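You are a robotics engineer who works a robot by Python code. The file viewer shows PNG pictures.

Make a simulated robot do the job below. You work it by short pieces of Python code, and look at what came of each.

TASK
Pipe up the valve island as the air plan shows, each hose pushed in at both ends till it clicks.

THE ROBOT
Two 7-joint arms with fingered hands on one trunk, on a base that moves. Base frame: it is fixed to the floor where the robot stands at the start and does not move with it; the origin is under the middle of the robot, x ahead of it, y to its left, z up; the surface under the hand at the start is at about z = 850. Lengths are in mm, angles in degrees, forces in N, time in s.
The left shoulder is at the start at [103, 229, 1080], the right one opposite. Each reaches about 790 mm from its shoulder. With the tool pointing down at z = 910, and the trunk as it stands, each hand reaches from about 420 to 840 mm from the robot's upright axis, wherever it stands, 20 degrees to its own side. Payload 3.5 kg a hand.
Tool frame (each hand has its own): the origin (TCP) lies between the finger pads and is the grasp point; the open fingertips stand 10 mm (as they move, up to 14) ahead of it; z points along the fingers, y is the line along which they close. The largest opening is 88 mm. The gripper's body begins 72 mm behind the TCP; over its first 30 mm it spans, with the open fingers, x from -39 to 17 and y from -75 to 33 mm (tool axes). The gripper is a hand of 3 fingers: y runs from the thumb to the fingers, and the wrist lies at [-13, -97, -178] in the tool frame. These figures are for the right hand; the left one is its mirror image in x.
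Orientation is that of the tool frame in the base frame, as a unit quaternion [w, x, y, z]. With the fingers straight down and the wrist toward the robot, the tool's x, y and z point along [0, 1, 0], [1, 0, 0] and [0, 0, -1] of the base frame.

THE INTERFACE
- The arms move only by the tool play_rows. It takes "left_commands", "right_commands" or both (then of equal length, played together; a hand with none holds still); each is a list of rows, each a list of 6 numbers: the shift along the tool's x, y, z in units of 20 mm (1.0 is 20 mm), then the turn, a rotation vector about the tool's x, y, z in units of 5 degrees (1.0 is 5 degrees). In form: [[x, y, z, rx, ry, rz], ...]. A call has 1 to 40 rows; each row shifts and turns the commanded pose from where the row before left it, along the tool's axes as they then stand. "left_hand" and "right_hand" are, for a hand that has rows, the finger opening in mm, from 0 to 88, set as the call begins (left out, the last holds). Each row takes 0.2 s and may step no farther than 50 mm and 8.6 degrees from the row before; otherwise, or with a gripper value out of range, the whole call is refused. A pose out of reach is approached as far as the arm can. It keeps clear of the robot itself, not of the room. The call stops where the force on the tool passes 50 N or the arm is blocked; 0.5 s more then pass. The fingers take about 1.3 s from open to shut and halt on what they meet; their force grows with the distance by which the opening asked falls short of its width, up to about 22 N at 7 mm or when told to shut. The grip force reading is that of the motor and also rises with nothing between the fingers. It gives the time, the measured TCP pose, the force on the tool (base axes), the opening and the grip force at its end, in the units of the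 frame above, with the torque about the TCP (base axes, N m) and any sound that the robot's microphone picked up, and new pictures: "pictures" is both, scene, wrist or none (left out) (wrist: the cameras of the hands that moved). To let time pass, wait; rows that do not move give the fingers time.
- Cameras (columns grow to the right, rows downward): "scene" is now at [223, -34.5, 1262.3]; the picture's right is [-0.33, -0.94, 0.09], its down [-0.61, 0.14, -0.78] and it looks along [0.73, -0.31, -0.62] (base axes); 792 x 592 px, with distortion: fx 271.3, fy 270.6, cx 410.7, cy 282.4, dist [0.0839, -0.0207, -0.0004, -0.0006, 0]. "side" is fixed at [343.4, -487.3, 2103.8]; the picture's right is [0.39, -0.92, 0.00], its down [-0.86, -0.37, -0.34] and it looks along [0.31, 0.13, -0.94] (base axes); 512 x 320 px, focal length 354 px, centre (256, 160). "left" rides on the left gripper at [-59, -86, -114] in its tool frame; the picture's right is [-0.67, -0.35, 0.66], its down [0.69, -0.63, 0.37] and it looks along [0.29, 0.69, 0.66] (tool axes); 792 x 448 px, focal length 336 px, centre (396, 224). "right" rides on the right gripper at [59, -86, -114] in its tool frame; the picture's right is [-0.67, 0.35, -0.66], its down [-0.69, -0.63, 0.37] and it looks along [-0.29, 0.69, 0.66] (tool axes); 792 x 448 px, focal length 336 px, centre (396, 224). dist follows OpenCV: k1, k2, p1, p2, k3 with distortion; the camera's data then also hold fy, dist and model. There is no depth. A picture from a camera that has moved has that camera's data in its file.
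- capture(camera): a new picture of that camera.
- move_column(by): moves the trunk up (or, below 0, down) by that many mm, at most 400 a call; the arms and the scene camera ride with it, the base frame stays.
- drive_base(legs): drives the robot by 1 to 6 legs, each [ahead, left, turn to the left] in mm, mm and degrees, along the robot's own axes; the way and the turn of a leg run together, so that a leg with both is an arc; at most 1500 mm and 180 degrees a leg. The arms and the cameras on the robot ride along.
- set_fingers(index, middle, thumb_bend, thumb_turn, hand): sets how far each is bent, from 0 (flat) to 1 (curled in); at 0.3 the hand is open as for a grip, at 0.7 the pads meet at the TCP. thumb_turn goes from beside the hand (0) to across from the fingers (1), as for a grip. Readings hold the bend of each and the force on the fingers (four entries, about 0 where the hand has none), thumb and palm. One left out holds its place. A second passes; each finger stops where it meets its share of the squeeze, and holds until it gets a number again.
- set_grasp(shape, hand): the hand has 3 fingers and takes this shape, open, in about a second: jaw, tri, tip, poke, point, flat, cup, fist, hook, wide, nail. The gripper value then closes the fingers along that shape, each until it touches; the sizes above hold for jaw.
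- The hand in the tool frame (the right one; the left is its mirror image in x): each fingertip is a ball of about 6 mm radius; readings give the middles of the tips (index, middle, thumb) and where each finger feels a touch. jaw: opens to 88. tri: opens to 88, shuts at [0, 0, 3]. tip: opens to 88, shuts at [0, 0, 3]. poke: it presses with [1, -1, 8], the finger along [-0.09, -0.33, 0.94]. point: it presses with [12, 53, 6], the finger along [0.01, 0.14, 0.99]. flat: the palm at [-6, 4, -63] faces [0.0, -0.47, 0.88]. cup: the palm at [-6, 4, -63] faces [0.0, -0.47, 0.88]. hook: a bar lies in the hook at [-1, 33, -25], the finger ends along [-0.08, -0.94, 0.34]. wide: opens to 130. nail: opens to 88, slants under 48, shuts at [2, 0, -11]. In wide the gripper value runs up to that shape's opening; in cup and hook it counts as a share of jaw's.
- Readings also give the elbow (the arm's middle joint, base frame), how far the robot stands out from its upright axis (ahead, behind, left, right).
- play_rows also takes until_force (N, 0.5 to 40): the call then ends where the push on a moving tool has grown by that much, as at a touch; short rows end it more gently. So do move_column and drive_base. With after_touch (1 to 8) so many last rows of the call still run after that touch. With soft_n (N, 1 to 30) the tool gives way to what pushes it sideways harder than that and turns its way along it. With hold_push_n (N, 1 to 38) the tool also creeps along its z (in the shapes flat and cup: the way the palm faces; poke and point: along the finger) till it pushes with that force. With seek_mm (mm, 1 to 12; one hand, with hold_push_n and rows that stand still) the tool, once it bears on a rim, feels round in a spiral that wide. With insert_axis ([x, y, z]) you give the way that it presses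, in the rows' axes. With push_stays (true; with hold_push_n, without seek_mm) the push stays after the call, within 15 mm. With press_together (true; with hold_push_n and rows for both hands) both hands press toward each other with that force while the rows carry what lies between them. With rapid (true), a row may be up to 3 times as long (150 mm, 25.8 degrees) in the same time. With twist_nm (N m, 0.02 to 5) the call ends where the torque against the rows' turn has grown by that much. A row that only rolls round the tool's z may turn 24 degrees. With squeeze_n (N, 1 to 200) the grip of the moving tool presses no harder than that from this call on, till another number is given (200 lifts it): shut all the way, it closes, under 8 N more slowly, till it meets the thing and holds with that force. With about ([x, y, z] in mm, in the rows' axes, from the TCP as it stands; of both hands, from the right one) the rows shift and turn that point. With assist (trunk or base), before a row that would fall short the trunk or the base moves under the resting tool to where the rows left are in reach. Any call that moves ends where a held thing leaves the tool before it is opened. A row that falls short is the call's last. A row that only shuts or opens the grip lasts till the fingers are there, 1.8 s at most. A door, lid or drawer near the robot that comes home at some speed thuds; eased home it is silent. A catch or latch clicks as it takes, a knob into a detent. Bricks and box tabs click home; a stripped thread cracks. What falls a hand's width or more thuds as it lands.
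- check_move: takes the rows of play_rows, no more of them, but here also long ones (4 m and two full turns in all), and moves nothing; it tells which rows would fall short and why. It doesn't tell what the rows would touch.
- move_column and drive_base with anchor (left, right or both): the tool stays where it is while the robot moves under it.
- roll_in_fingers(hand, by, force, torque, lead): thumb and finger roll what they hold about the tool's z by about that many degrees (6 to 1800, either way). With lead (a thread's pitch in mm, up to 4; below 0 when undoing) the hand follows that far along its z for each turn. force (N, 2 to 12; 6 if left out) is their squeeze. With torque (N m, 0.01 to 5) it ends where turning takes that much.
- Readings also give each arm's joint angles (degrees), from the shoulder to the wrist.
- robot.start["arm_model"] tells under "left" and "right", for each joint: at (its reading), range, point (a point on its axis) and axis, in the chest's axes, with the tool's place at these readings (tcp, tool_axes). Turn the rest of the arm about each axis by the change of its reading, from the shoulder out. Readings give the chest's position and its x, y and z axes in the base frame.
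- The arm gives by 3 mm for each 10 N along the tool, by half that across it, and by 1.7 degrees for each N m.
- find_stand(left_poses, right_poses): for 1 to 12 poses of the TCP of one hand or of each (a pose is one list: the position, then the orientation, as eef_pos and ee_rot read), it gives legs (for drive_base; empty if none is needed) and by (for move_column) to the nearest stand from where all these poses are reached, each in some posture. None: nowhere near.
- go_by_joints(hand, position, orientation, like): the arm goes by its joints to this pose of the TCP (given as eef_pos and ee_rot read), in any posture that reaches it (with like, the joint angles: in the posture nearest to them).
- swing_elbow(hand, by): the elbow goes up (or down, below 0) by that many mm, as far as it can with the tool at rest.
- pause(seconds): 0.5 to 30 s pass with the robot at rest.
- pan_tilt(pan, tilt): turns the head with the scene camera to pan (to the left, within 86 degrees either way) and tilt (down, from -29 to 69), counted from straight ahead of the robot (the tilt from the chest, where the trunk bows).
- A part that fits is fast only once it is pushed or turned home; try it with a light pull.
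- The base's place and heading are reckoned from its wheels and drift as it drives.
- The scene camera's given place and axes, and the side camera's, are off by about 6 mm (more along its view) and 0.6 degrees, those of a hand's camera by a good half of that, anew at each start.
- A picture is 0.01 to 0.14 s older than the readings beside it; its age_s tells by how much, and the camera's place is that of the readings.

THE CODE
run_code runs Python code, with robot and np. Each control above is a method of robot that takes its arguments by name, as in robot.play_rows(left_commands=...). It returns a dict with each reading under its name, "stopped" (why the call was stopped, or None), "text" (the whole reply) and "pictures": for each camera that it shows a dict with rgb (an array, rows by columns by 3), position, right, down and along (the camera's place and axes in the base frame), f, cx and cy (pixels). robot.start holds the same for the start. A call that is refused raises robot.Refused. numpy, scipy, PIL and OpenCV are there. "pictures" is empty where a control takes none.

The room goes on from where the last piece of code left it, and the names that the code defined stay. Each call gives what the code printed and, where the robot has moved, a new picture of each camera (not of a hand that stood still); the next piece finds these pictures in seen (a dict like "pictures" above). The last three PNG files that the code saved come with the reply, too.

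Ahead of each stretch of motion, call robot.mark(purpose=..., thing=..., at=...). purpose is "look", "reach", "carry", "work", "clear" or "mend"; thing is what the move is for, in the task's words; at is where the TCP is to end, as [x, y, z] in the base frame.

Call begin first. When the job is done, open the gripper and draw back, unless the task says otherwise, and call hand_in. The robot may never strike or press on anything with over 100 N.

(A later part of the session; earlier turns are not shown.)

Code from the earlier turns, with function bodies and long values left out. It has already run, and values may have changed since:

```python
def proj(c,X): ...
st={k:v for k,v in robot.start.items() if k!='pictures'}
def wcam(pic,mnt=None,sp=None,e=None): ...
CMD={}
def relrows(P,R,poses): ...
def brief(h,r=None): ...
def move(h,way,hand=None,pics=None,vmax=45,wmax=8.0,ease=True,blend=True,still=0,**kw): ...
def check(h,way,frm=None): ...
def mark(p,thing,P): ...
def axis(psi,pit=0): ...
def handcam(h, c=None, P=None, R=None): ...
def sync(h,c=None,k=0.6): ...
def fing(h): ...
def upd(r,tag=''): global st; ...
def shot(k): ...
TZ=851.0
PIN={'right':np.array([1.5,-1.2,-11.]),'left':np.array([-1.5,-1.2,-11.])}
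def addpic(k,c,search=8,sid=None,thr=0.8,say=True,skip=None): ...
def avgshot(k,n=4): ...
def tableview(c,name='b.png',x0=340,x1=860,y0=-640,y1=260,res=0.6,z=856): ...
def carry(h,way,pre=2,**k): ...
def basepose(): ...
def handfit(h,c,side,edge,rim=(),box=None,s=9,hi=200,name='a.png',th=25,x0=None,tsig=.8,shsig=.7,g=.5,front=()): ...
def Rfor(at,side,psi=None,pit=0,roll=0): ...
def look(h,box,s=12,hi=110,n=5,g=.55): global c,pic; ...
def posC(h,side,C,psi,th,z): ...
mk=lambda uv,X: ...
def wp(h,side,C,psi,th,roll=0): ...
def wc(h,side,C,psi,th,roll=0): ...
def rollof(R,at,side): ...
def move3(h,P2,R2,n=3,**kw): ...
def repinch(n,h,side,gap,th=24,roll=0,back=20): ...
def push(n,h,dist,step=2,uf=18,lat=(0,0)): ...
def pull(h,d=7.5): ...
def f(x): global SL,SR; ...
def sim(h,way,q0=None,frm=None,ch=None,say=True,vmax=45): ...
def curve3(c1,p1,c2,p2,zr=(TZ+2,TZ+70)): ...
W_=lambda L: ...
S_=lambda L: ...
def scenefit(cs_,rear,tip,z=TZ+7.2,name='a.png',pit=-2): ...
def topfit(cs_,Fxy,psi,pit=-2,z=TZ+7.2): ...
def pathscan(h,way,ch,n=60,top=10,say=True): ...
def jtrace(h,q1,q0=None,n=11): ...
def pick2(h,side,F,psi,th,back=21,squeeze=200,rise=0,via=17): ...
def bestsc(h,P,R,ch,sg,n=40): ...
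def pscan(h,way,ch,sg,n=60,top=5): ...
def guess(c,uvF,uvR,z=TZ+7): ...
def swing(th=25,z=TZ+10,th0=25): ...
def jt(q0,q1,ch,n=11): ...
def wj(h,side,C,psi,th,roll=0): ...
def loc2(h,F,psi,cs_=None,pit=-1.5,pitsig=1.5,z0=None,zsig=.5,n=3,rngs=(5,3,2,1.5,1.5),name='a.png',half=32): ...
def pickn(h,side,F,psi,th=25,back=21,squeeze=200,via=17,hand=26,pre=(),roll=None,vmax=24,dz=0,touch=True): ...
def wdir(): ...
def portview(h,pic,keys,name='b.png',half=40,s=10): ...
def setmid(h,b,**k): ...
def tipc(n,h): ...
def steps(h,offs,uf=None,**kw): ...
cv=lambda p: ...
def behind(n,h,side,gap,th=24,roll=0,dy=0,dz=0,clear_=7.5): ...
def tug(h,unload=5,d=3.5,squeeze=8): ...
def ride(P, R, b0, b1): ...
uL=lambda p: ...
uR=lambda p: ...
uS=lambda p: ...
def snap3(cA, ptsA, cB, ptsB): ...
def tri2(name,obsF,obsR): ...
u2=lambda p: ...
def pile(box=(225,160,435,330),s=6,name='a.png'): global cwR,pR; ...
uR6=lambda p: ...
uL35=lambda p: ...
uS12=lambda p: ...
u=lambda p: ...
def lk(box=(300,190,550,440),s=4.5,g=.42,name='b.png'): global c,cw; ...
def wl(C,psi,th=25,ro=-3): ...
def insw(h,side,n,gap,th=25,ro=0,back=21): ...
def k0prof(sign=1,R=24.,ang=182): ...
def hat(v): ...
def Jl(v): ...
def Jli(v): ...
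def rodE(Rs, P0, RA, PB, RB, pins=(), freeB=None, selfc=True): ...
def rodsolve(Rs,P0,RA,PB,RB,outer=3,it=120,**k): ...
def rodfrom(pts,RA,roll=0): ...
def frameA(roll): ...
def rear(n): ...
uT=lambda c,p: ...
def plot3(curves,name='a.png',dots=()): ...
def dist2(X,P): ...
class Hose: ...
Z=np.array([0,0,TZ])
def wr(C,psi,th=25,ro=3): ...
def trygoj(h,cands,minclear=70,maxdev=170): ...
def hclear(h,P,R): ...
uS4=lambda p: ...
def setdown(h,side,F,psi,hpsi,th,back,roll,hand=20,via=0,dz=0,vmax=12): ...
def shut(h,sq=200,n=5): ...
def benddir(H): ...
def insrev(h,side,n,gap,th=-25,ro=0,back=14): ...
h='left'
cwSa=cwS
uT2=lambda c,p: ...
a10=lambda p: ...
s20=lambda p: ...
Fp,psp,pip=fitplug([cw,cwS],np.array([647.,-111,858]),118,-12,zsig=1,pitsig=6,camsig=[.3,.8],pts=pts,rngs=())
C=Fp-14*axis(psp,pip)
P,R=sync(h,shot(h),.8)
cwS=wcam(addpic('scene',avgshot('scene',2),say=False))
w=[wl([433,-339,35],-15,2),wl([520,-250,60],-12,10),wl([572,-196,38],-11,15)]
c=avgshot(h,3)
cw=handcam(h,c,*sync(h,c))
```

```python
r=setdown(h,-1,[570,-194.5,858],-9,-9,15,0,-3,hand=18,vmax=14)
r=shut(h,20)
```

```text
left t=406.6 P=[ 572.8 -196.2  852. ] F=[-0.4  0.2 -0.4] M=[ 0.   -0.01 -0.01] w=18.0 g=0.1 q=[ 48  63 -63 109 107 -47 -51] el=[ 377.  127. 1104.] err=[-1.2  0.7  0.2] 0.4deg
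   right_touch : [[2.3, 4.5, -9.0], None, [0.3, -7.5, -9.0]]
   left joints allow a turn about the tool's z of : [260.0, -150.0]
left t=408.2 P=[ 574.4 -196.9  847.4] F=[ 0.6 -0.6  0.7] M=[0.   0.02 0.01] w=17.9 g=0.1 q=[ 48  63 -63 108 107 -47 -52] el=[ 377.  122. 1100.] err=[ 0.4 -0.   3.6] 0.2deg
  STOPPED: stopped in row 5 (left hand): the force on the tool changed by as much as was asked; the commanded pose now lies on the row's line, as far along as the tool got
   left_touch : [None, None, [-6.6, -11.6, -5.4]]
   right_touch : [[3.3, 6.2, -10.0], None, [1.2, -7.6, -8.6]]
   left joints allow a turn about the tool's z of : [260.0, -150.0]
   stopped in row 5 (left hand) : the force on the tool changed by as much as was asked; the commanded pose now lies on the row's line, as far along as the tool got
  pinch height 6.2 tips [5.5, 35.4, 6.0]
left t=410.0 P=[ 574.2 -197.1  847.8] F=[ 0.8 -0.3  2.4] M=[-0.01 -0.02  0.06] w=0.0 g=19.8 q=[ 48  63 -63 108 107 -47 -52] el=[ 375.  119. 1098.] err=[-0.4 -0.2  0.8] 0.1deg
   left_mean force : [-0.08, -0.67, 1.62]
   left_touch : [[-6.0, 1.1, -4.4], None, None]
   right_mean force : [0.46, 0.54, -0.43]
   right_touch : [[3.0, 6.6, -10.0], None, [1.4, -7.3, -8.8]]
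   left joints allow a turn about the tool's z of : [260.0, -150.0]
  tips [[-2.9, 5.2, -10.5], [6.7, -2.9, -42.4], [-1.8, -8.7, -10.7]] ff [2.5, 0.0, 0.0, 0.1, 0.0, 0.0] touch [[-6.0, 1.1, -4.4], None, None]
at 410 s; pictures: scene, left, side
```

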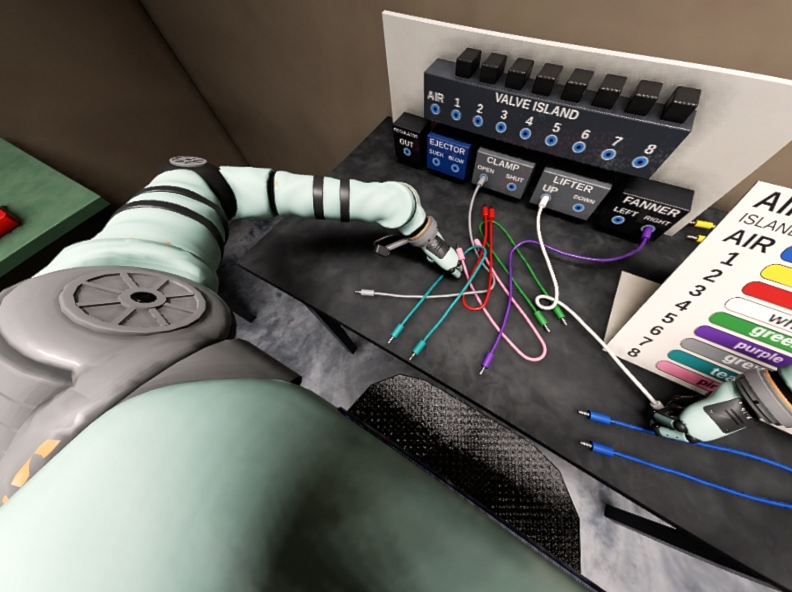

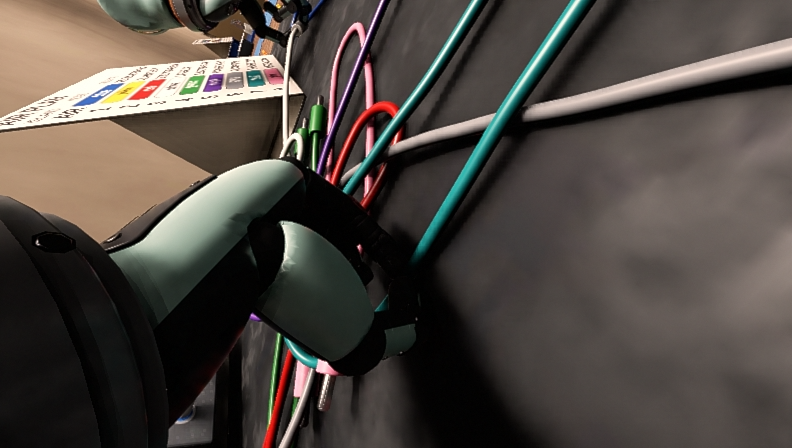

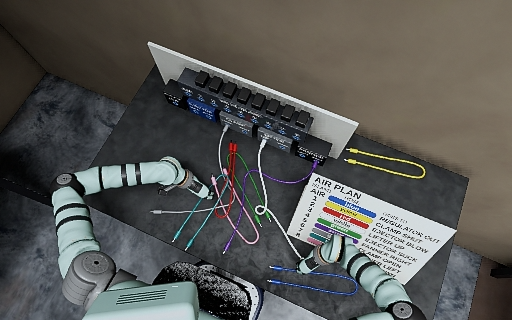

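```python
mark('mend','teal hose, drawn clear of pink and red',wl([535,-65,10],40,15)[0])
r=carry(h,[wl([572,-170,20],-2,15),wl([566,-125,34],12,15)],vmax=16)
cwS=wcam(addpic('scene',avgshot('scene',2),say=False)); tableview(cwS,'a.png',340,860,-480,100,0.55)
```

```text
rows 8
left t=412.1 P=[ 570.3 -126.2  874.1] F=[ 0.2 -0.3 -1. ] M=[ 0.01 -0.02  0.04] w=0.0 g=9.6 q=[ 42  78 -60 118  91 -35 -30] el=[ 324.  166. 1142.] err=[-0.3 -0.4 -0.7] 0.3deg
   right_touch : [[2.6, 5.8, -9.4], None, [1.1, -7.9, -8.9]]
   left joints allow a turn about the tool's z of : [240.0, -150.0]
  tips [[-6.8, 3.7, -8.9], [6.8, -1.8, -48.5], [-2.5, -9.9, -11.2]] ff [0.0, 0.1, 0.1, 0.0, 0.0, 0.0] touch None
at 412 s; pictures: scene, left, side, a.png
```

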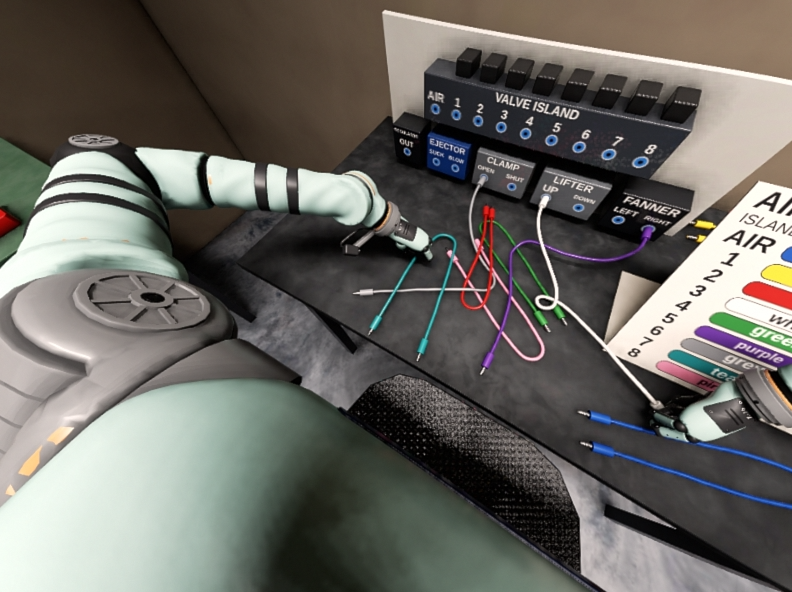

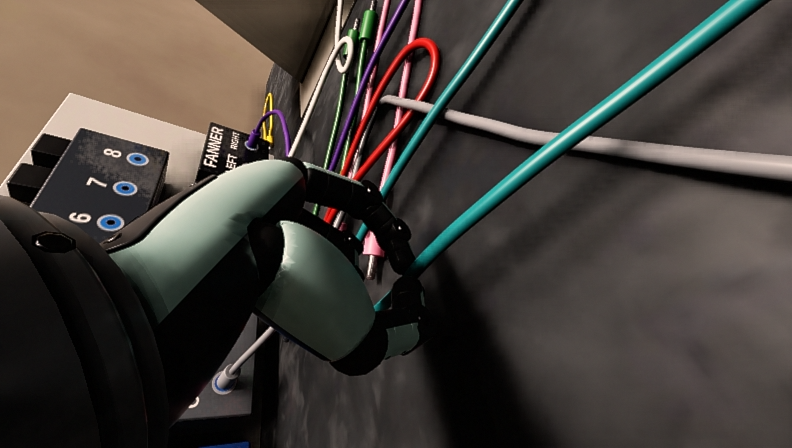

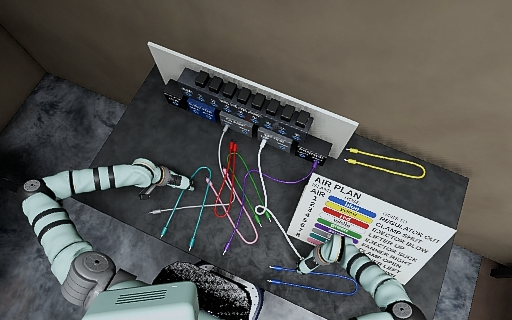

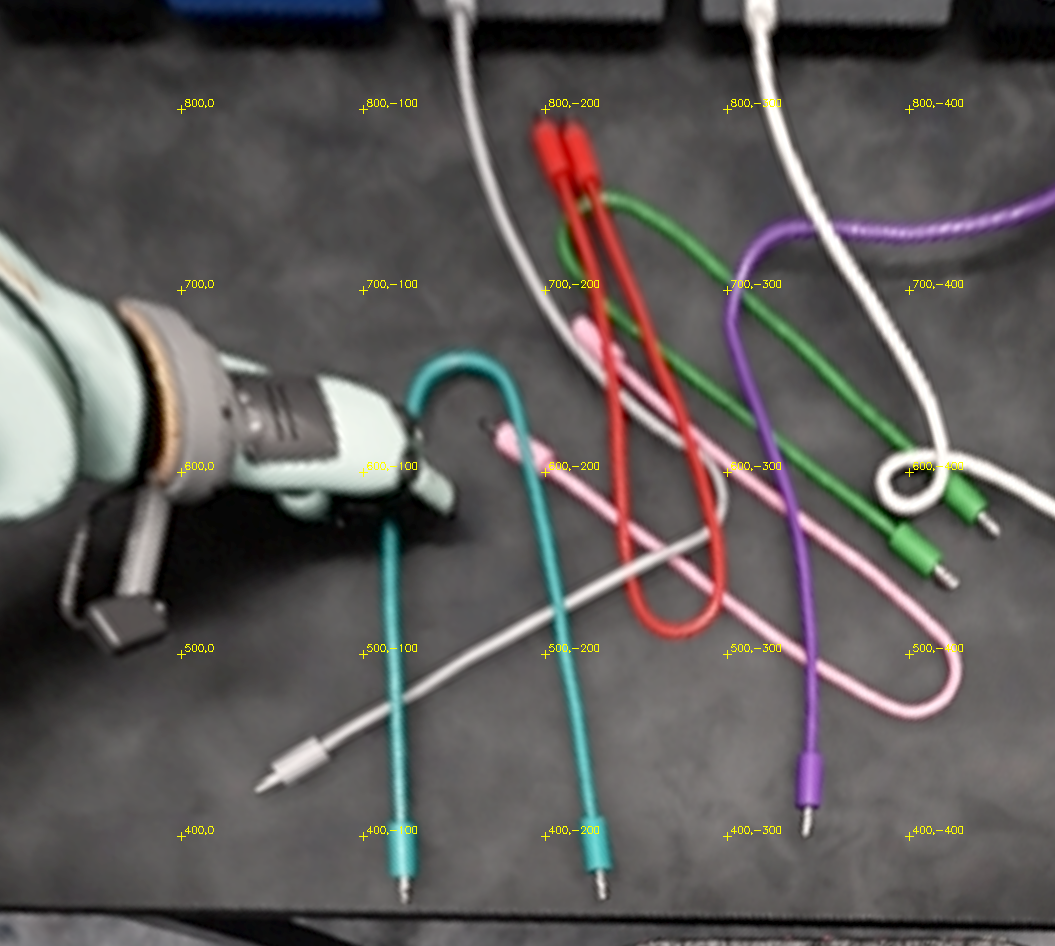

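```python
w=[wl([548,-75,36],28,15),wl([522,-38,22],40,15),wl([520,-36,8.5],40,15)]; print(check(h,w))
r=move(h,w,vmax=22)
r=upd(robot.play_rows(left_commands=[[0]*6]*3,left_hand=18))
w=[wl([522,-38,36],41,15),wl([580,-130,55],50,18),wl([614,-186,36],54,20)]
mark('mend','pink hose, lying under the others',wl([614,-186,8],54,20)[0])
r=move(h,w,vmax=32,hand=25)
cwS=wcam(addpic('scene',avgshot('scene',2),say=False)); tableview(cwS,'b.png',340,860,-480,100,0.55)
Fp,psp,pip=loc2(h,[622,-176,858],55,None,rngs=(9,5,3,2,1.5),pit=-2,pitsig=2)
```

```text
('every row is in reach', 4)
left t=414.2 P=[524.9 -34.5 848.2] F=[-0.7  0.1  0.7] M=[0.01 0.02 0.01] w=0.0 g=8.7 q=[ 12  87 -43 126  45 -27  20] el=[ 236.  192. 1159.] err=[ 0.5  0.1 -1.1] 0.3deg
   right_touch : [[3.4, 5.3, -9.2], None, [1.4, -7.1, -8.9]]
   left joints allow a turn about the tool's z of : [10.0, -140.0]
left t=418.2 P=[ 618.5 -181.7  876.6] F=[-0.2  0.5 -0.7] M=[ 0.   -0.01  0.  ] w=25.6 g=0.1 q=[ 36  50 -48 122  43 -83  51] el=[ 358.   91. 1026.] err=[ 0.1  1.1 -0.7] 0.3deg
   right_touch : [[1.9, 5.1, -9.8], None, [1.9, -7.3, -8.6]]
   left joints allow a turn about the tool's z of : [280.0, -100.0]
plug [ 620.9 -178.8  857.7] psi 52.1 pit -0.6 cam shifts [0.1 0. ]
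at 418 s; pictures: scene, left, side, b.png, a.png
```

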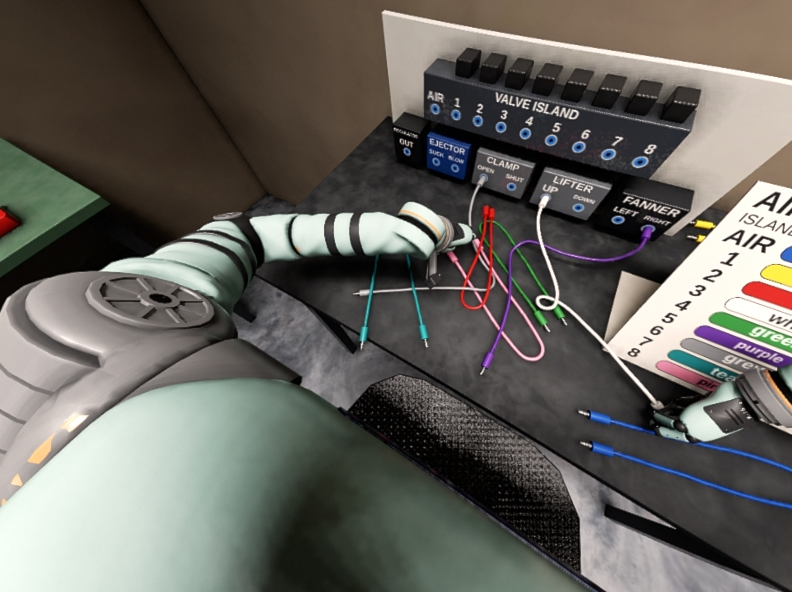

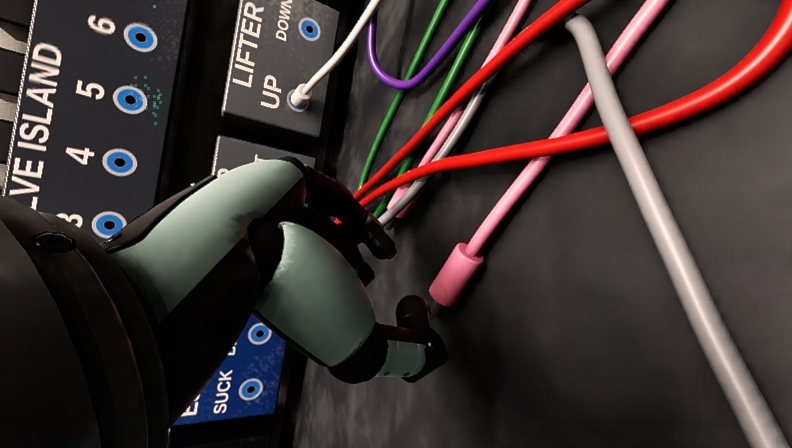

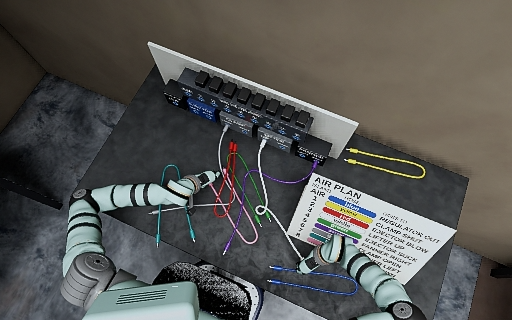

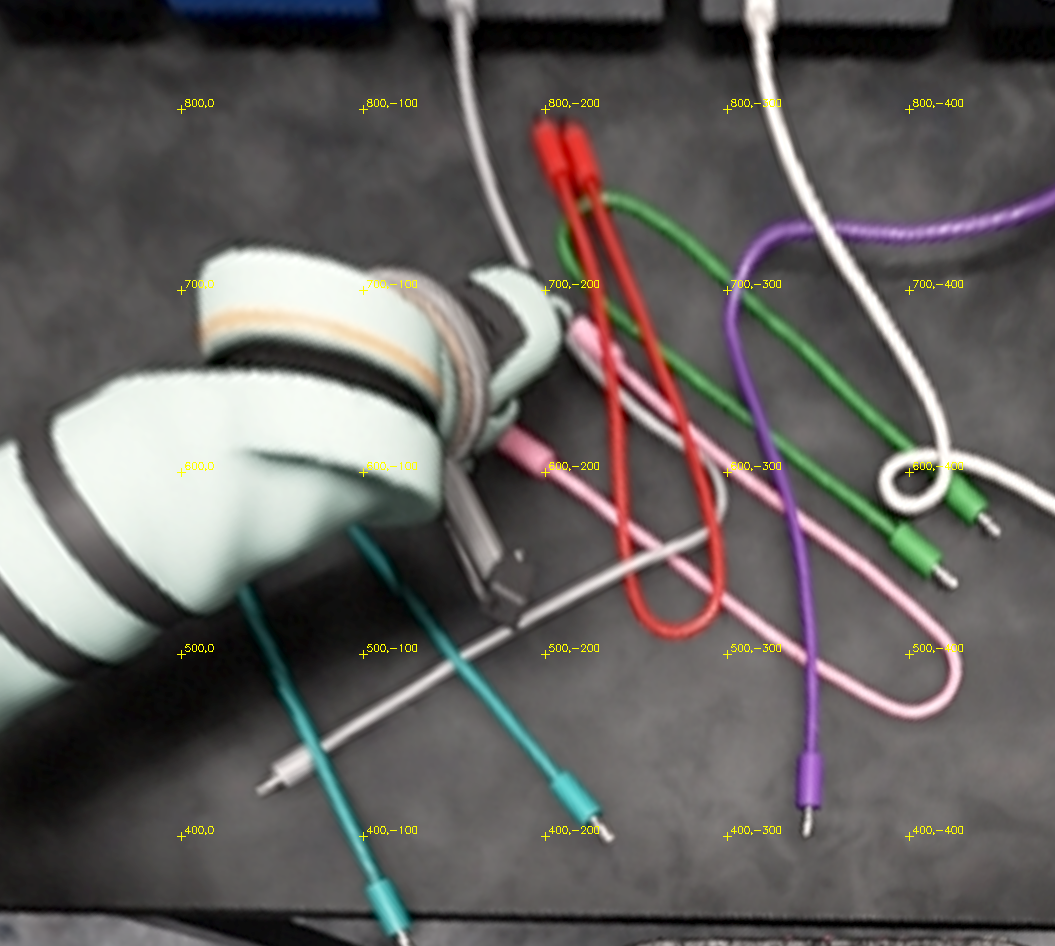

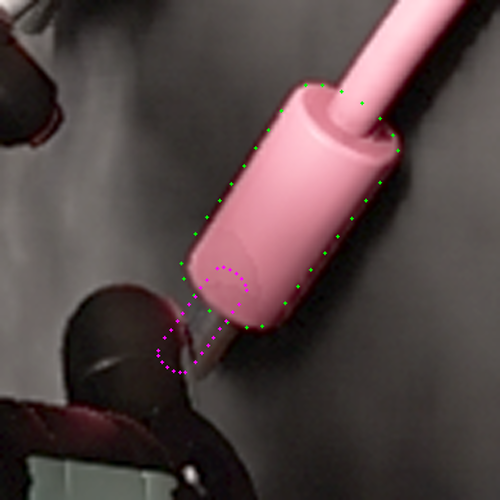

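```python
def pinchat(h,side,C,hpsi,th,roll,hand=24,via=0,vmax=12,sq=200,close=True):
    C=np.array(C,float); Pg,Rg=wp(h,side,C,hpsi,th,roll)
    move(h,([(Pg+[0,0,via],Rg)] if via else [])+[(Pg,Rg)],vmax=vmax,hand=hand,still=1)
    P,R=sync(h,shot(h),.8); d=C-(P+R@PIN[h]); print('PIN',(P+R@PIN[h]-Z).round(1),'off',d.round(1),'touch',st.get(h+'_touch'))
    if not close: return
    if abs(d[2])>.7:
        rows=relrows(P,R,[(P+[0,0,d[2]],R)])+[[0]*6]*4; CMD[h]=(P+[0,0,d[2]],R)
    else: rows=[[0]*6]*5
    r=upd(robot.play_rows(**{h+'_commands':rows,h+'_hand':0},squeeze_n=sq)); brief(h,r); fing(h); return r
C=Fp-14*axis(psp,pip); C[2]=TZ+8.3
r=pinchat(h,-1,C,psp,20,-3)
```

```text
left t=419.4 P=[ 617.2 -185.9  849.4] F=[ 0.2 -1.  -0.4] M=[-0.01 -0.01 -0.02] w=24.9 g=0.0 q=[ 34  48 -50 118  39 -78  48] el=[ 353.   87. 1015.] err=[ 0.3  0.9 -0.2] 0.3deg
   right_touch : [[3.2, 6.0, -10.2], None, [2.4, -7.0, -8.8]]
   left joints allow a turn about the tool's z of : [280.0, -100.0]
PIN [ 613.1 -189.2    8.3] off [-0.8 -0.6  0. ] touch None
left t=421.3 P=[ 616.8 -185.7  849.4] F=[ 0.  -0.9  1.4] M=[-0.02  0.02  0.02] w=7.1 g=22.0 q=[ 34  48 -50 118  39 -78  48] el=[ 354.   86. 1015.] err=[-0.9  0.5 -0.1] 0.1deg
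   left_mean force : [0.16, -0.26, 0.52]
   left_touch : [[-0.6, 5.0, -6.9], None, [-0.3, -8.5, -7.8]]
   right_mean force : [0.38, 0.4, -0.07]
   right_touch : [[2.4, 5.9, -10.2], None, [1.6, -7.1, -8.9]]
   left joints allow a turn about the tool's z of : [280.0, -100.0]
  tips [[-2.8, 8.2, -10.0], [7.0, -3.3, -48.1], [-2.2, -12.9, -11.9]] ff [18.6, 0.0, 0.0, 0.1, 18.9, 0.0] touch [[-0.6, 5.0, -6.9], None, [-0.3, -8.5, -7.8]]
at 421 s; pictures: scene, left, side
```

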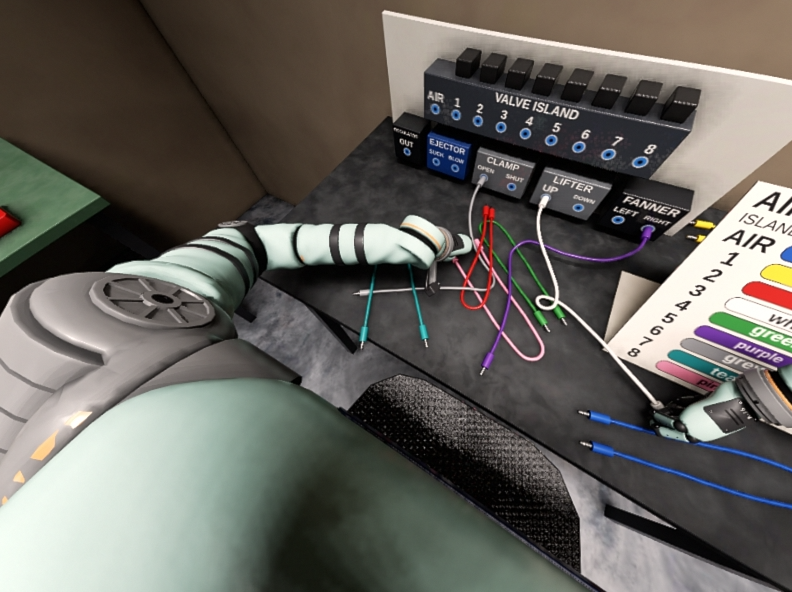

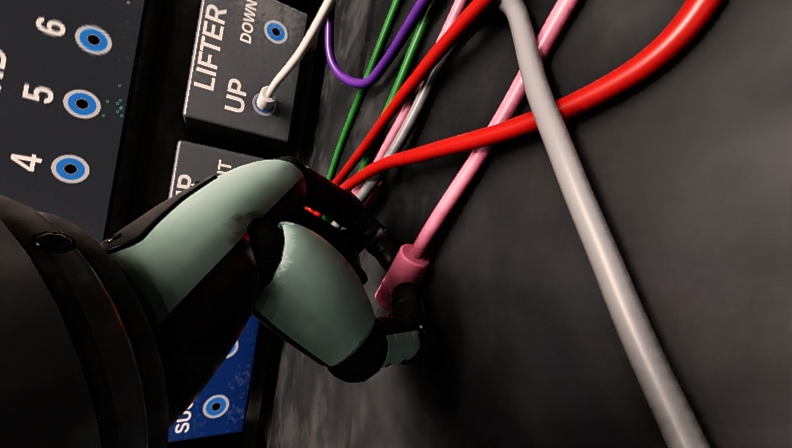

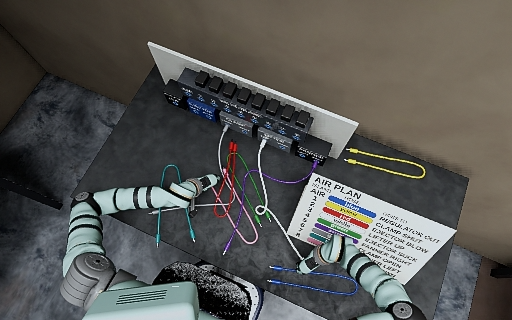

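```python
mark('mend','pink hose, slid out from under red, grey and purple',wl([690,150,9],95,20)[0])
r=move(h,[wl([625,-174,11],53,20),wl([672,-105,12],60,20),wl([692,-55,12],72,20)],vmax=22); fing(h)
cwS=wcam(addpic('scene',avgshot('scene',2),say=False)); tableview(cwS,'a.png',340,860,-480,100,0.55)
```

```text
left t=424.1 P=[694.4 -52.5 852.8] F=[ 0.2 -0.5  0.1] M=[-0.02  0.02  0.  ] w=6.4 g=22.1 q=[ 36  56 -43 102  43 -70  50] el=[ 348.  114. 1051.] err=[-0.8 -1.9 -0.5] 0.4deg
   left_touch : [[-1.1, 5.1, -8.1], None, [-0.9, -8.4, -9.7]]
   right_touch : [[2.6, 6.2, -10.0], None, [1.9, -6.2, -8.9]]
   left joints allow a turn about the tool's z of : [260.0, -140.0]
  tips [[-2.8, 8.2, -10.0], [7.0, -2.2, -48.8], [-1.7, -12.1, -12.4]] ff [19.3, 0.1, 0.0, 0.0, 19.8, 0.1] touch [[-1.1, 5.1, -8.1], None, [-0.9, -8.4, -9.7]]
at 424 s; pictures: scene, left, side, a.png
```

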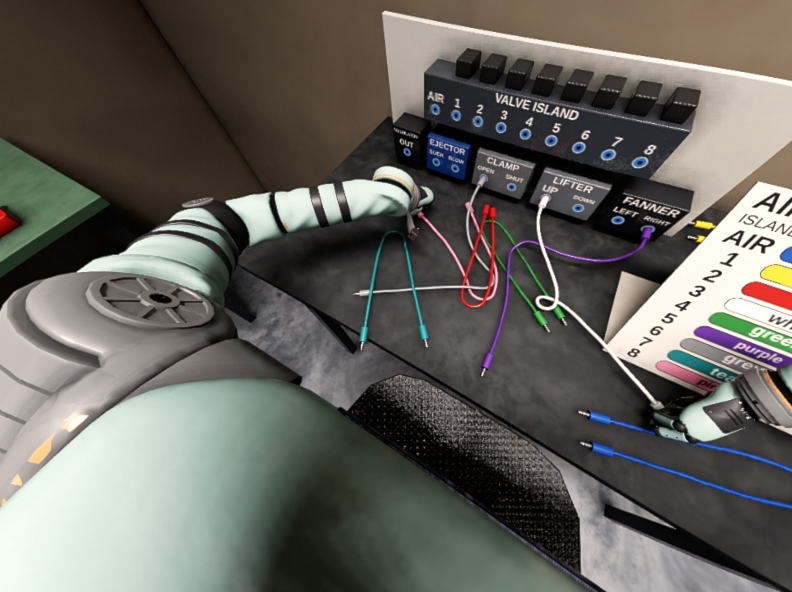

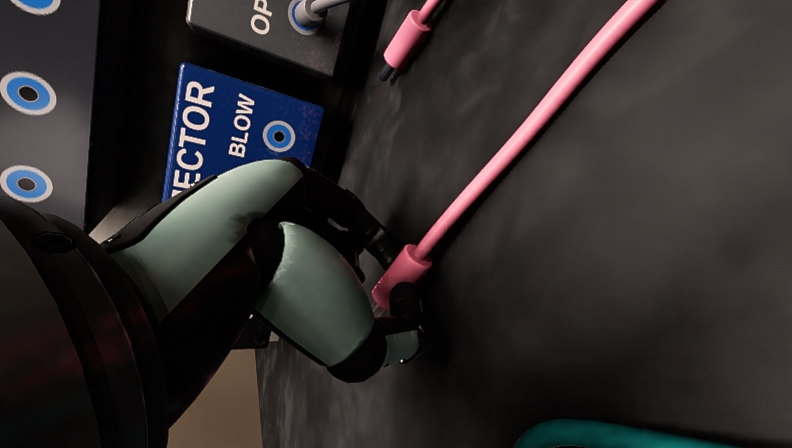

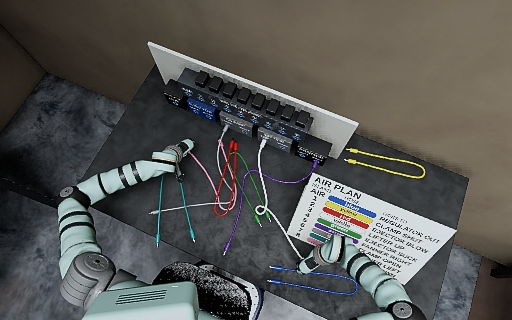

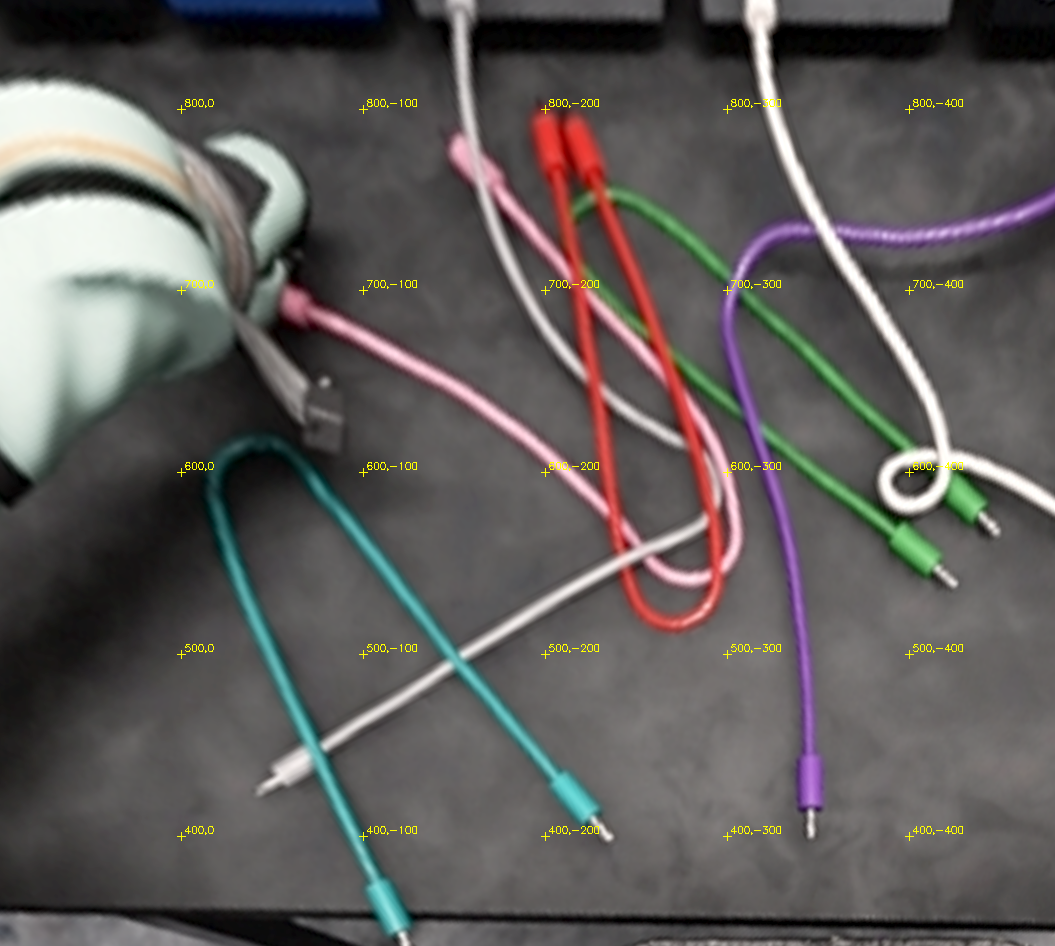

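```python
r=move(h,[wl([712,0,11],74,20),wl([728,50,11],76,20)],vmax=18); fing(h)
cwS=wcam(addpic('scene',avgshot('scene',2),say=False)); tableview(cwS,'a.png',340,860,-480,100,0.55)
```

```text
left t=426.3 P=[729.9  54.7 851. ] F=[0.  0.1 0.5] M=[ 0.03  0.01 -0.03] w=6.4 g=22.1 q=[ 37  61 -42  87  50 -55  36] el=[ 348.  128. 1079.] err=[-1.1  0.1 -1.3] 0.3deg
   left_touch : [[-1.5, 5.6, -9.3], None, [-1.0, -8.2, -9.9]]
   right_touch : [[3.4, 5.8, -9.7], None, [1.6, -6.8, -9.4]]
   left joints allow a turn about the tool's z of : [90.0, -140.0]
  tips [[-2.8, 8.2, -10.0], [7.0, -2.2, -48.8], [-1.7, -12.1, -12.4]] ff [19.7, 0.1, 0.0, 0.0, 19.7, 0.1] touch [[-1.5, 5.6, -9.3], None, [-1.0, -8.2, -9.9]]
at 426 s; pictures: scene, left, side, a.png
```

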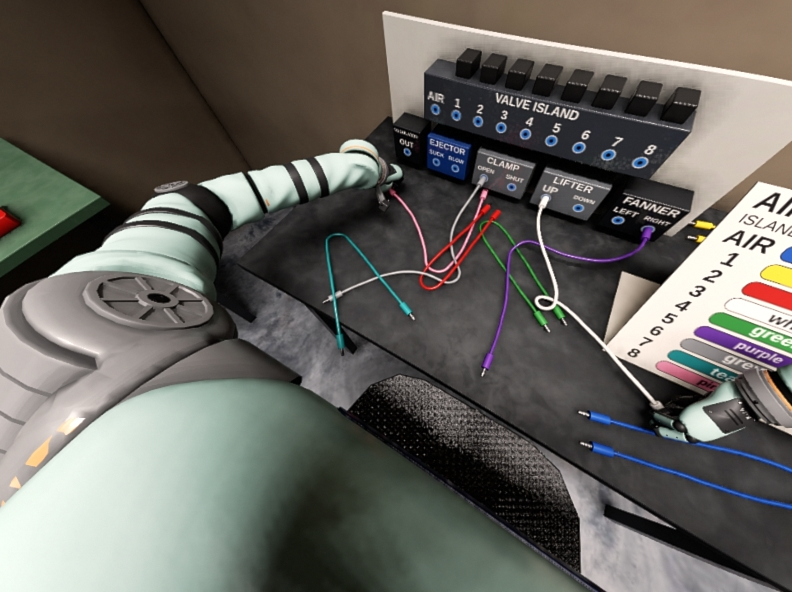

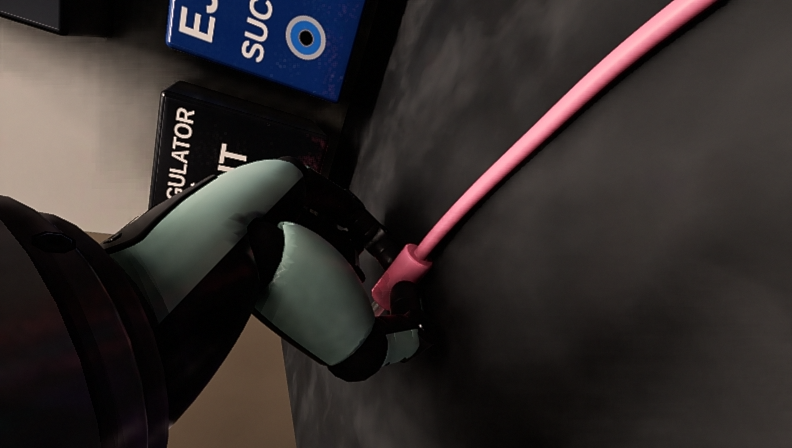

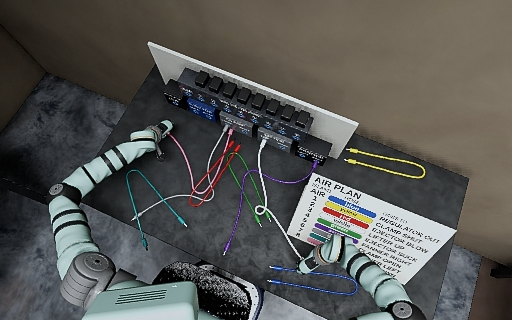

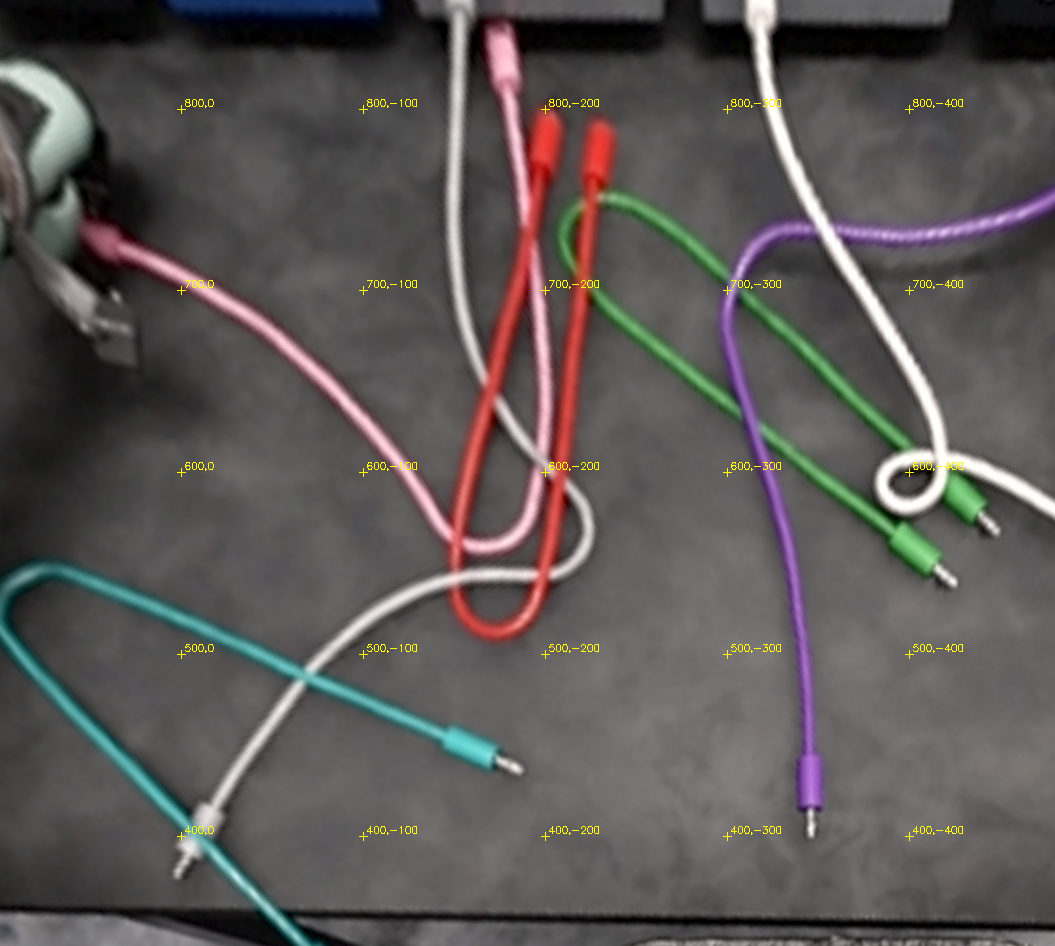

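```python
r=move(h,[wl([728,48,8.5],76,20)],vmax=4)
r=upd(robot.play_rows(left_commands=[[0]*6]*3,left_hand=22))
w=[wl([726,44,38],74,20),wl([705,-90,85],25,20),wl([705,-183,62],-10,20)]; print(check(h,w)); sim(h,w)
mark('mend','red hose, hooked round the grey hose',wl([700,-183,12],-10,20)[0])
r=move(h,w,vmax=36,hand=17)
cwS=wcam(addpic('scene',avgshot('scene',2),say=False)); tableview(cwS,'a.png',300,860,-380,200,0.55)
lk((280,100,640,448),3.3,g=.5)
```

```text
left t=426.7 P=[729.8  51.9 848.7] F=[-1.   1.1  2.3] M=[-0.06  0.01 -0.04] w=6.7 g=22.3 q=[ 37  61 -42  87  49 -55  36] el=[ 348.  132. 1076.] err=[-1.1 -0.7 -1.1] 0.3deg
   left_touch : [[-2.2, 4.8, -8.4], None, [-0.9, -8.1, -10.2]]
   right_touch : [[3.3, 6.7, -9.9], None, [2.1, -7.0, -9.1]]
   left joints allow a turn about the tool's z of : [90.0, -140.0]
('every row is in reach', 12)
0 q [ 34  59 -31  89  53 -62  29] minscore 55 lim 55 arm 154 hand 50 body 296
1 q [ 32  32  -2  95  83 -93 -26] minscore 49 lim 49 arm 77 hand 60 body 206
2 q [ 44  34 -21  78 107 -92 -55] minscore 52 lim 52 arm 79 hand 74 body 204
left t=431.4 P=[ 708.9 -187.4  903.1] F=[ 0.2  0.  -0.8] M=[ 0.04 -0.01 -0.02] w=17.2 g=0.1 q=[ 54  49 -47  80 120 -69 -63] el=[ 426.   68. 1084.] err=[-0.9 -1.8 -0.2] 0.4deg
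   right_touch : [[2.4, 6.2, -8.9], None, [1.8, -7.3, -9.2]]
   left joints allow a turn about the tool's z of : [190.0, -180.0]
PIN [ 704.2 -183.8   61.7]
at 431 s; pictures: scene, left, side, a.png, b.png
```

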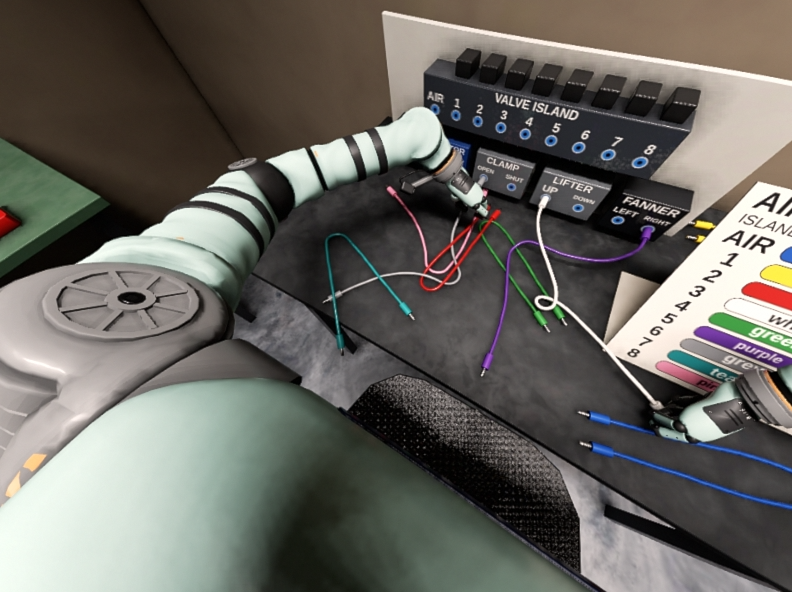

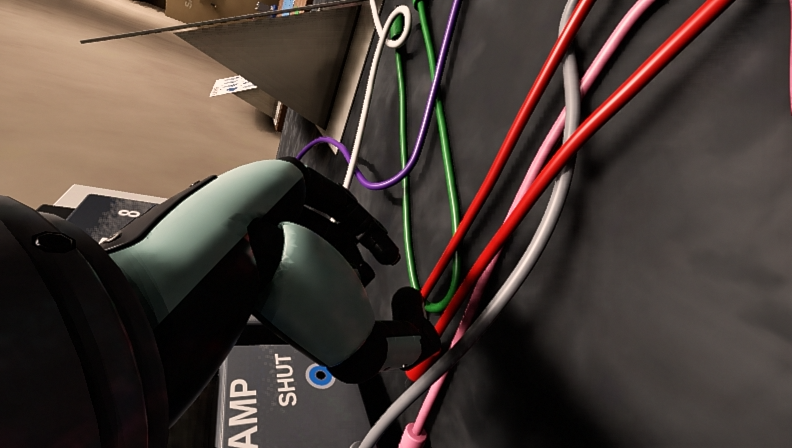

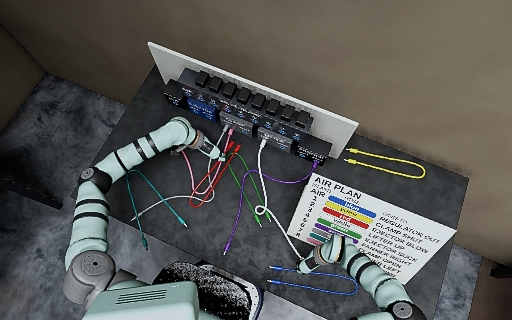

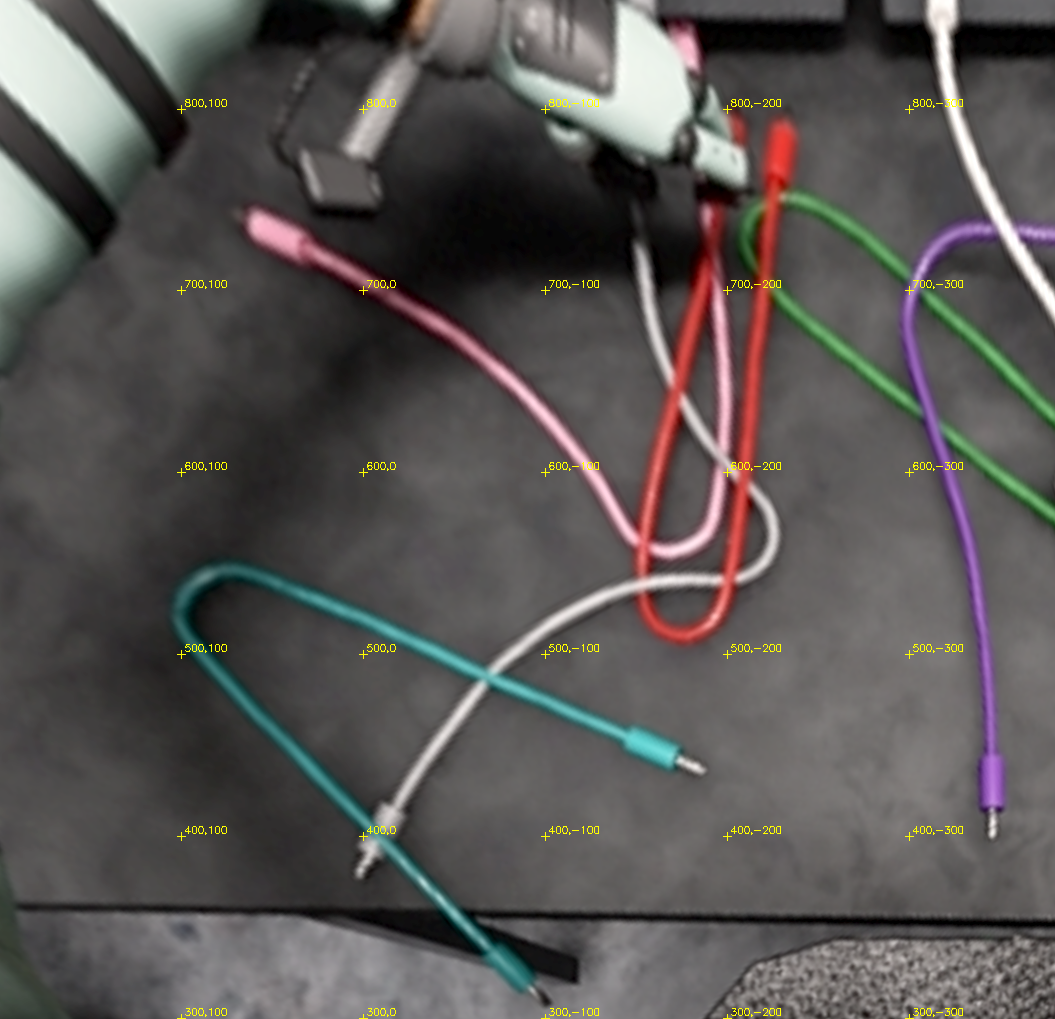

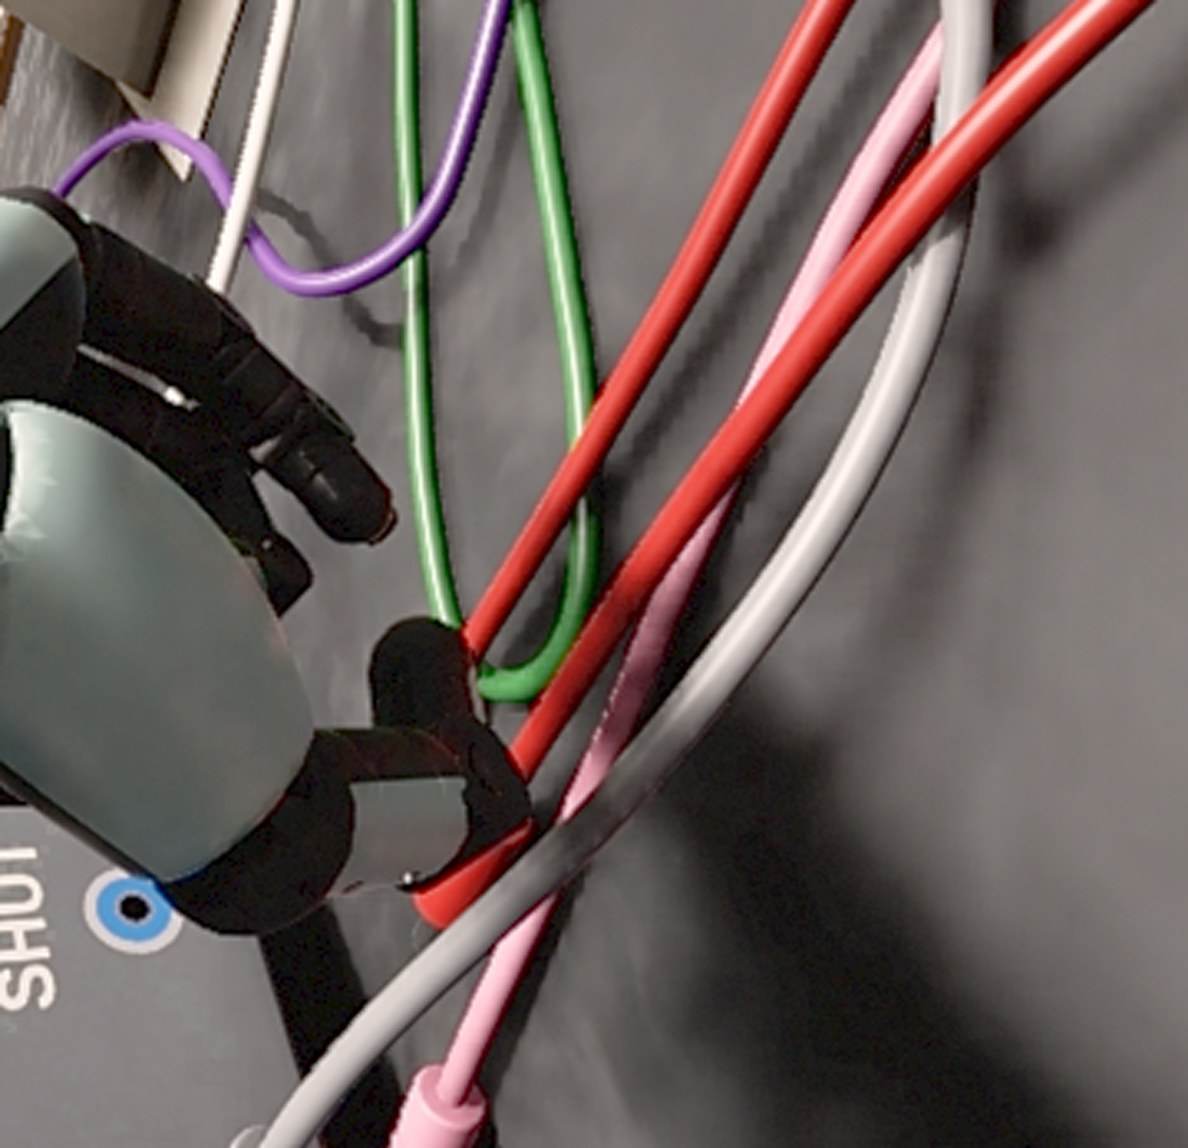

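```python
u33=lambda p:np.array(p)/3.3+[280,100]
uV=lambda c,p,x1=860,y1=200,res=.55:proj(c,np.array([[x1-p[1]*res,y1-p[0]*res,856.]]))[0]
print('red'); A=snap3(cw,[u33(p) for p in [(560,700),(640,585),(730,460),(830,315),(950,155)]],cwS,[uV(cwS,p) for p in [(722,190),(712,240),(697,300),(683,360),(668,420),(655,470)]])
print('grey'); A=snap3(cw,[u33(p) for p in [(600,815),(720,675),(830,520),(905,360),(950,220),(965,100)]],cwS,[uV(cwS,p) for p in [(632,160),(638,230),(645,290),(660,350),(680,400),(710,445),(745,485)]])
print('redR'); A=snap3(cw,[u33(p) for p in [(510,580),(620,400),(720,220),(810,40)]],cwS,[uV(cwS,p) for p in [(773,190),(765,270),(757,350),(748,440),(738,520)]])
```

```text
red
[ 731. -195.   12.] 0.6
[ 703. -189.   14.] 0.4
[ 677. -184.   16.] 0.4
[ 653. -179.   18.] 0.8
[ 630. -174.   19.] 1.2
grey
[ 718. -158.   35.] 0.7
[ 696. -159.   27.] 0.3
[ 674. -162.   19.] 0.2
[ 653. -168.   15.] 0.3
[ 636. -175.   12.] 0.6
[ 623. -185.    8.] 1.0
redR
[ 727. -223.    8.] 0.6
[ 685. -219.    7.] 0.3
[ 651. -215.    8.] 0.4
[ 622. -213.   10.] 1.2
at 431 s; pictures: none, as the robot has not moved
```

```python
w=[wl([700,-186,88],-8,20),wl([688,-105,85],22,20),wl([628,-15,55],60,20),wl([598,10,9],74,20)]
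print(check(h,[wl([712,-191,14],-12,20)]+w))
r=pinchat(h,-1,np.array([712,-191.5,13.8])+Z,-12,20,-2,hand=15,via=20,vmax=14,close=False)
lk((300,180,520,400),5,g=.45)
```

```text
('every row is in reach', 14)
left t=432.9 P=[ 716.3 -195.2  854.5] F=[ 0.8 -0.4  1.2] M=[ 0.06 -0.02  0.  ] w=15.0 g=0.0 q=[ 53  43 -48  72 117 -68 -70] el=[ 431.   44. 1061.] err=[-0.4 -1.1 -0.5] 0.5deg
   right_touch : [[3.7, 5.5, -9.7], None, [1.0, -7.2, -9.7]]
   left joints allow a turn about the tool's z of : [190.0, -150.0]
PIN [ 712.3 -192.3   13.5] off [-0.3  0.8  0.3] touch None
PIN [ 712.3 -192.4   13.5]
at 433 s; pictures: scene, left, side, b.png
```

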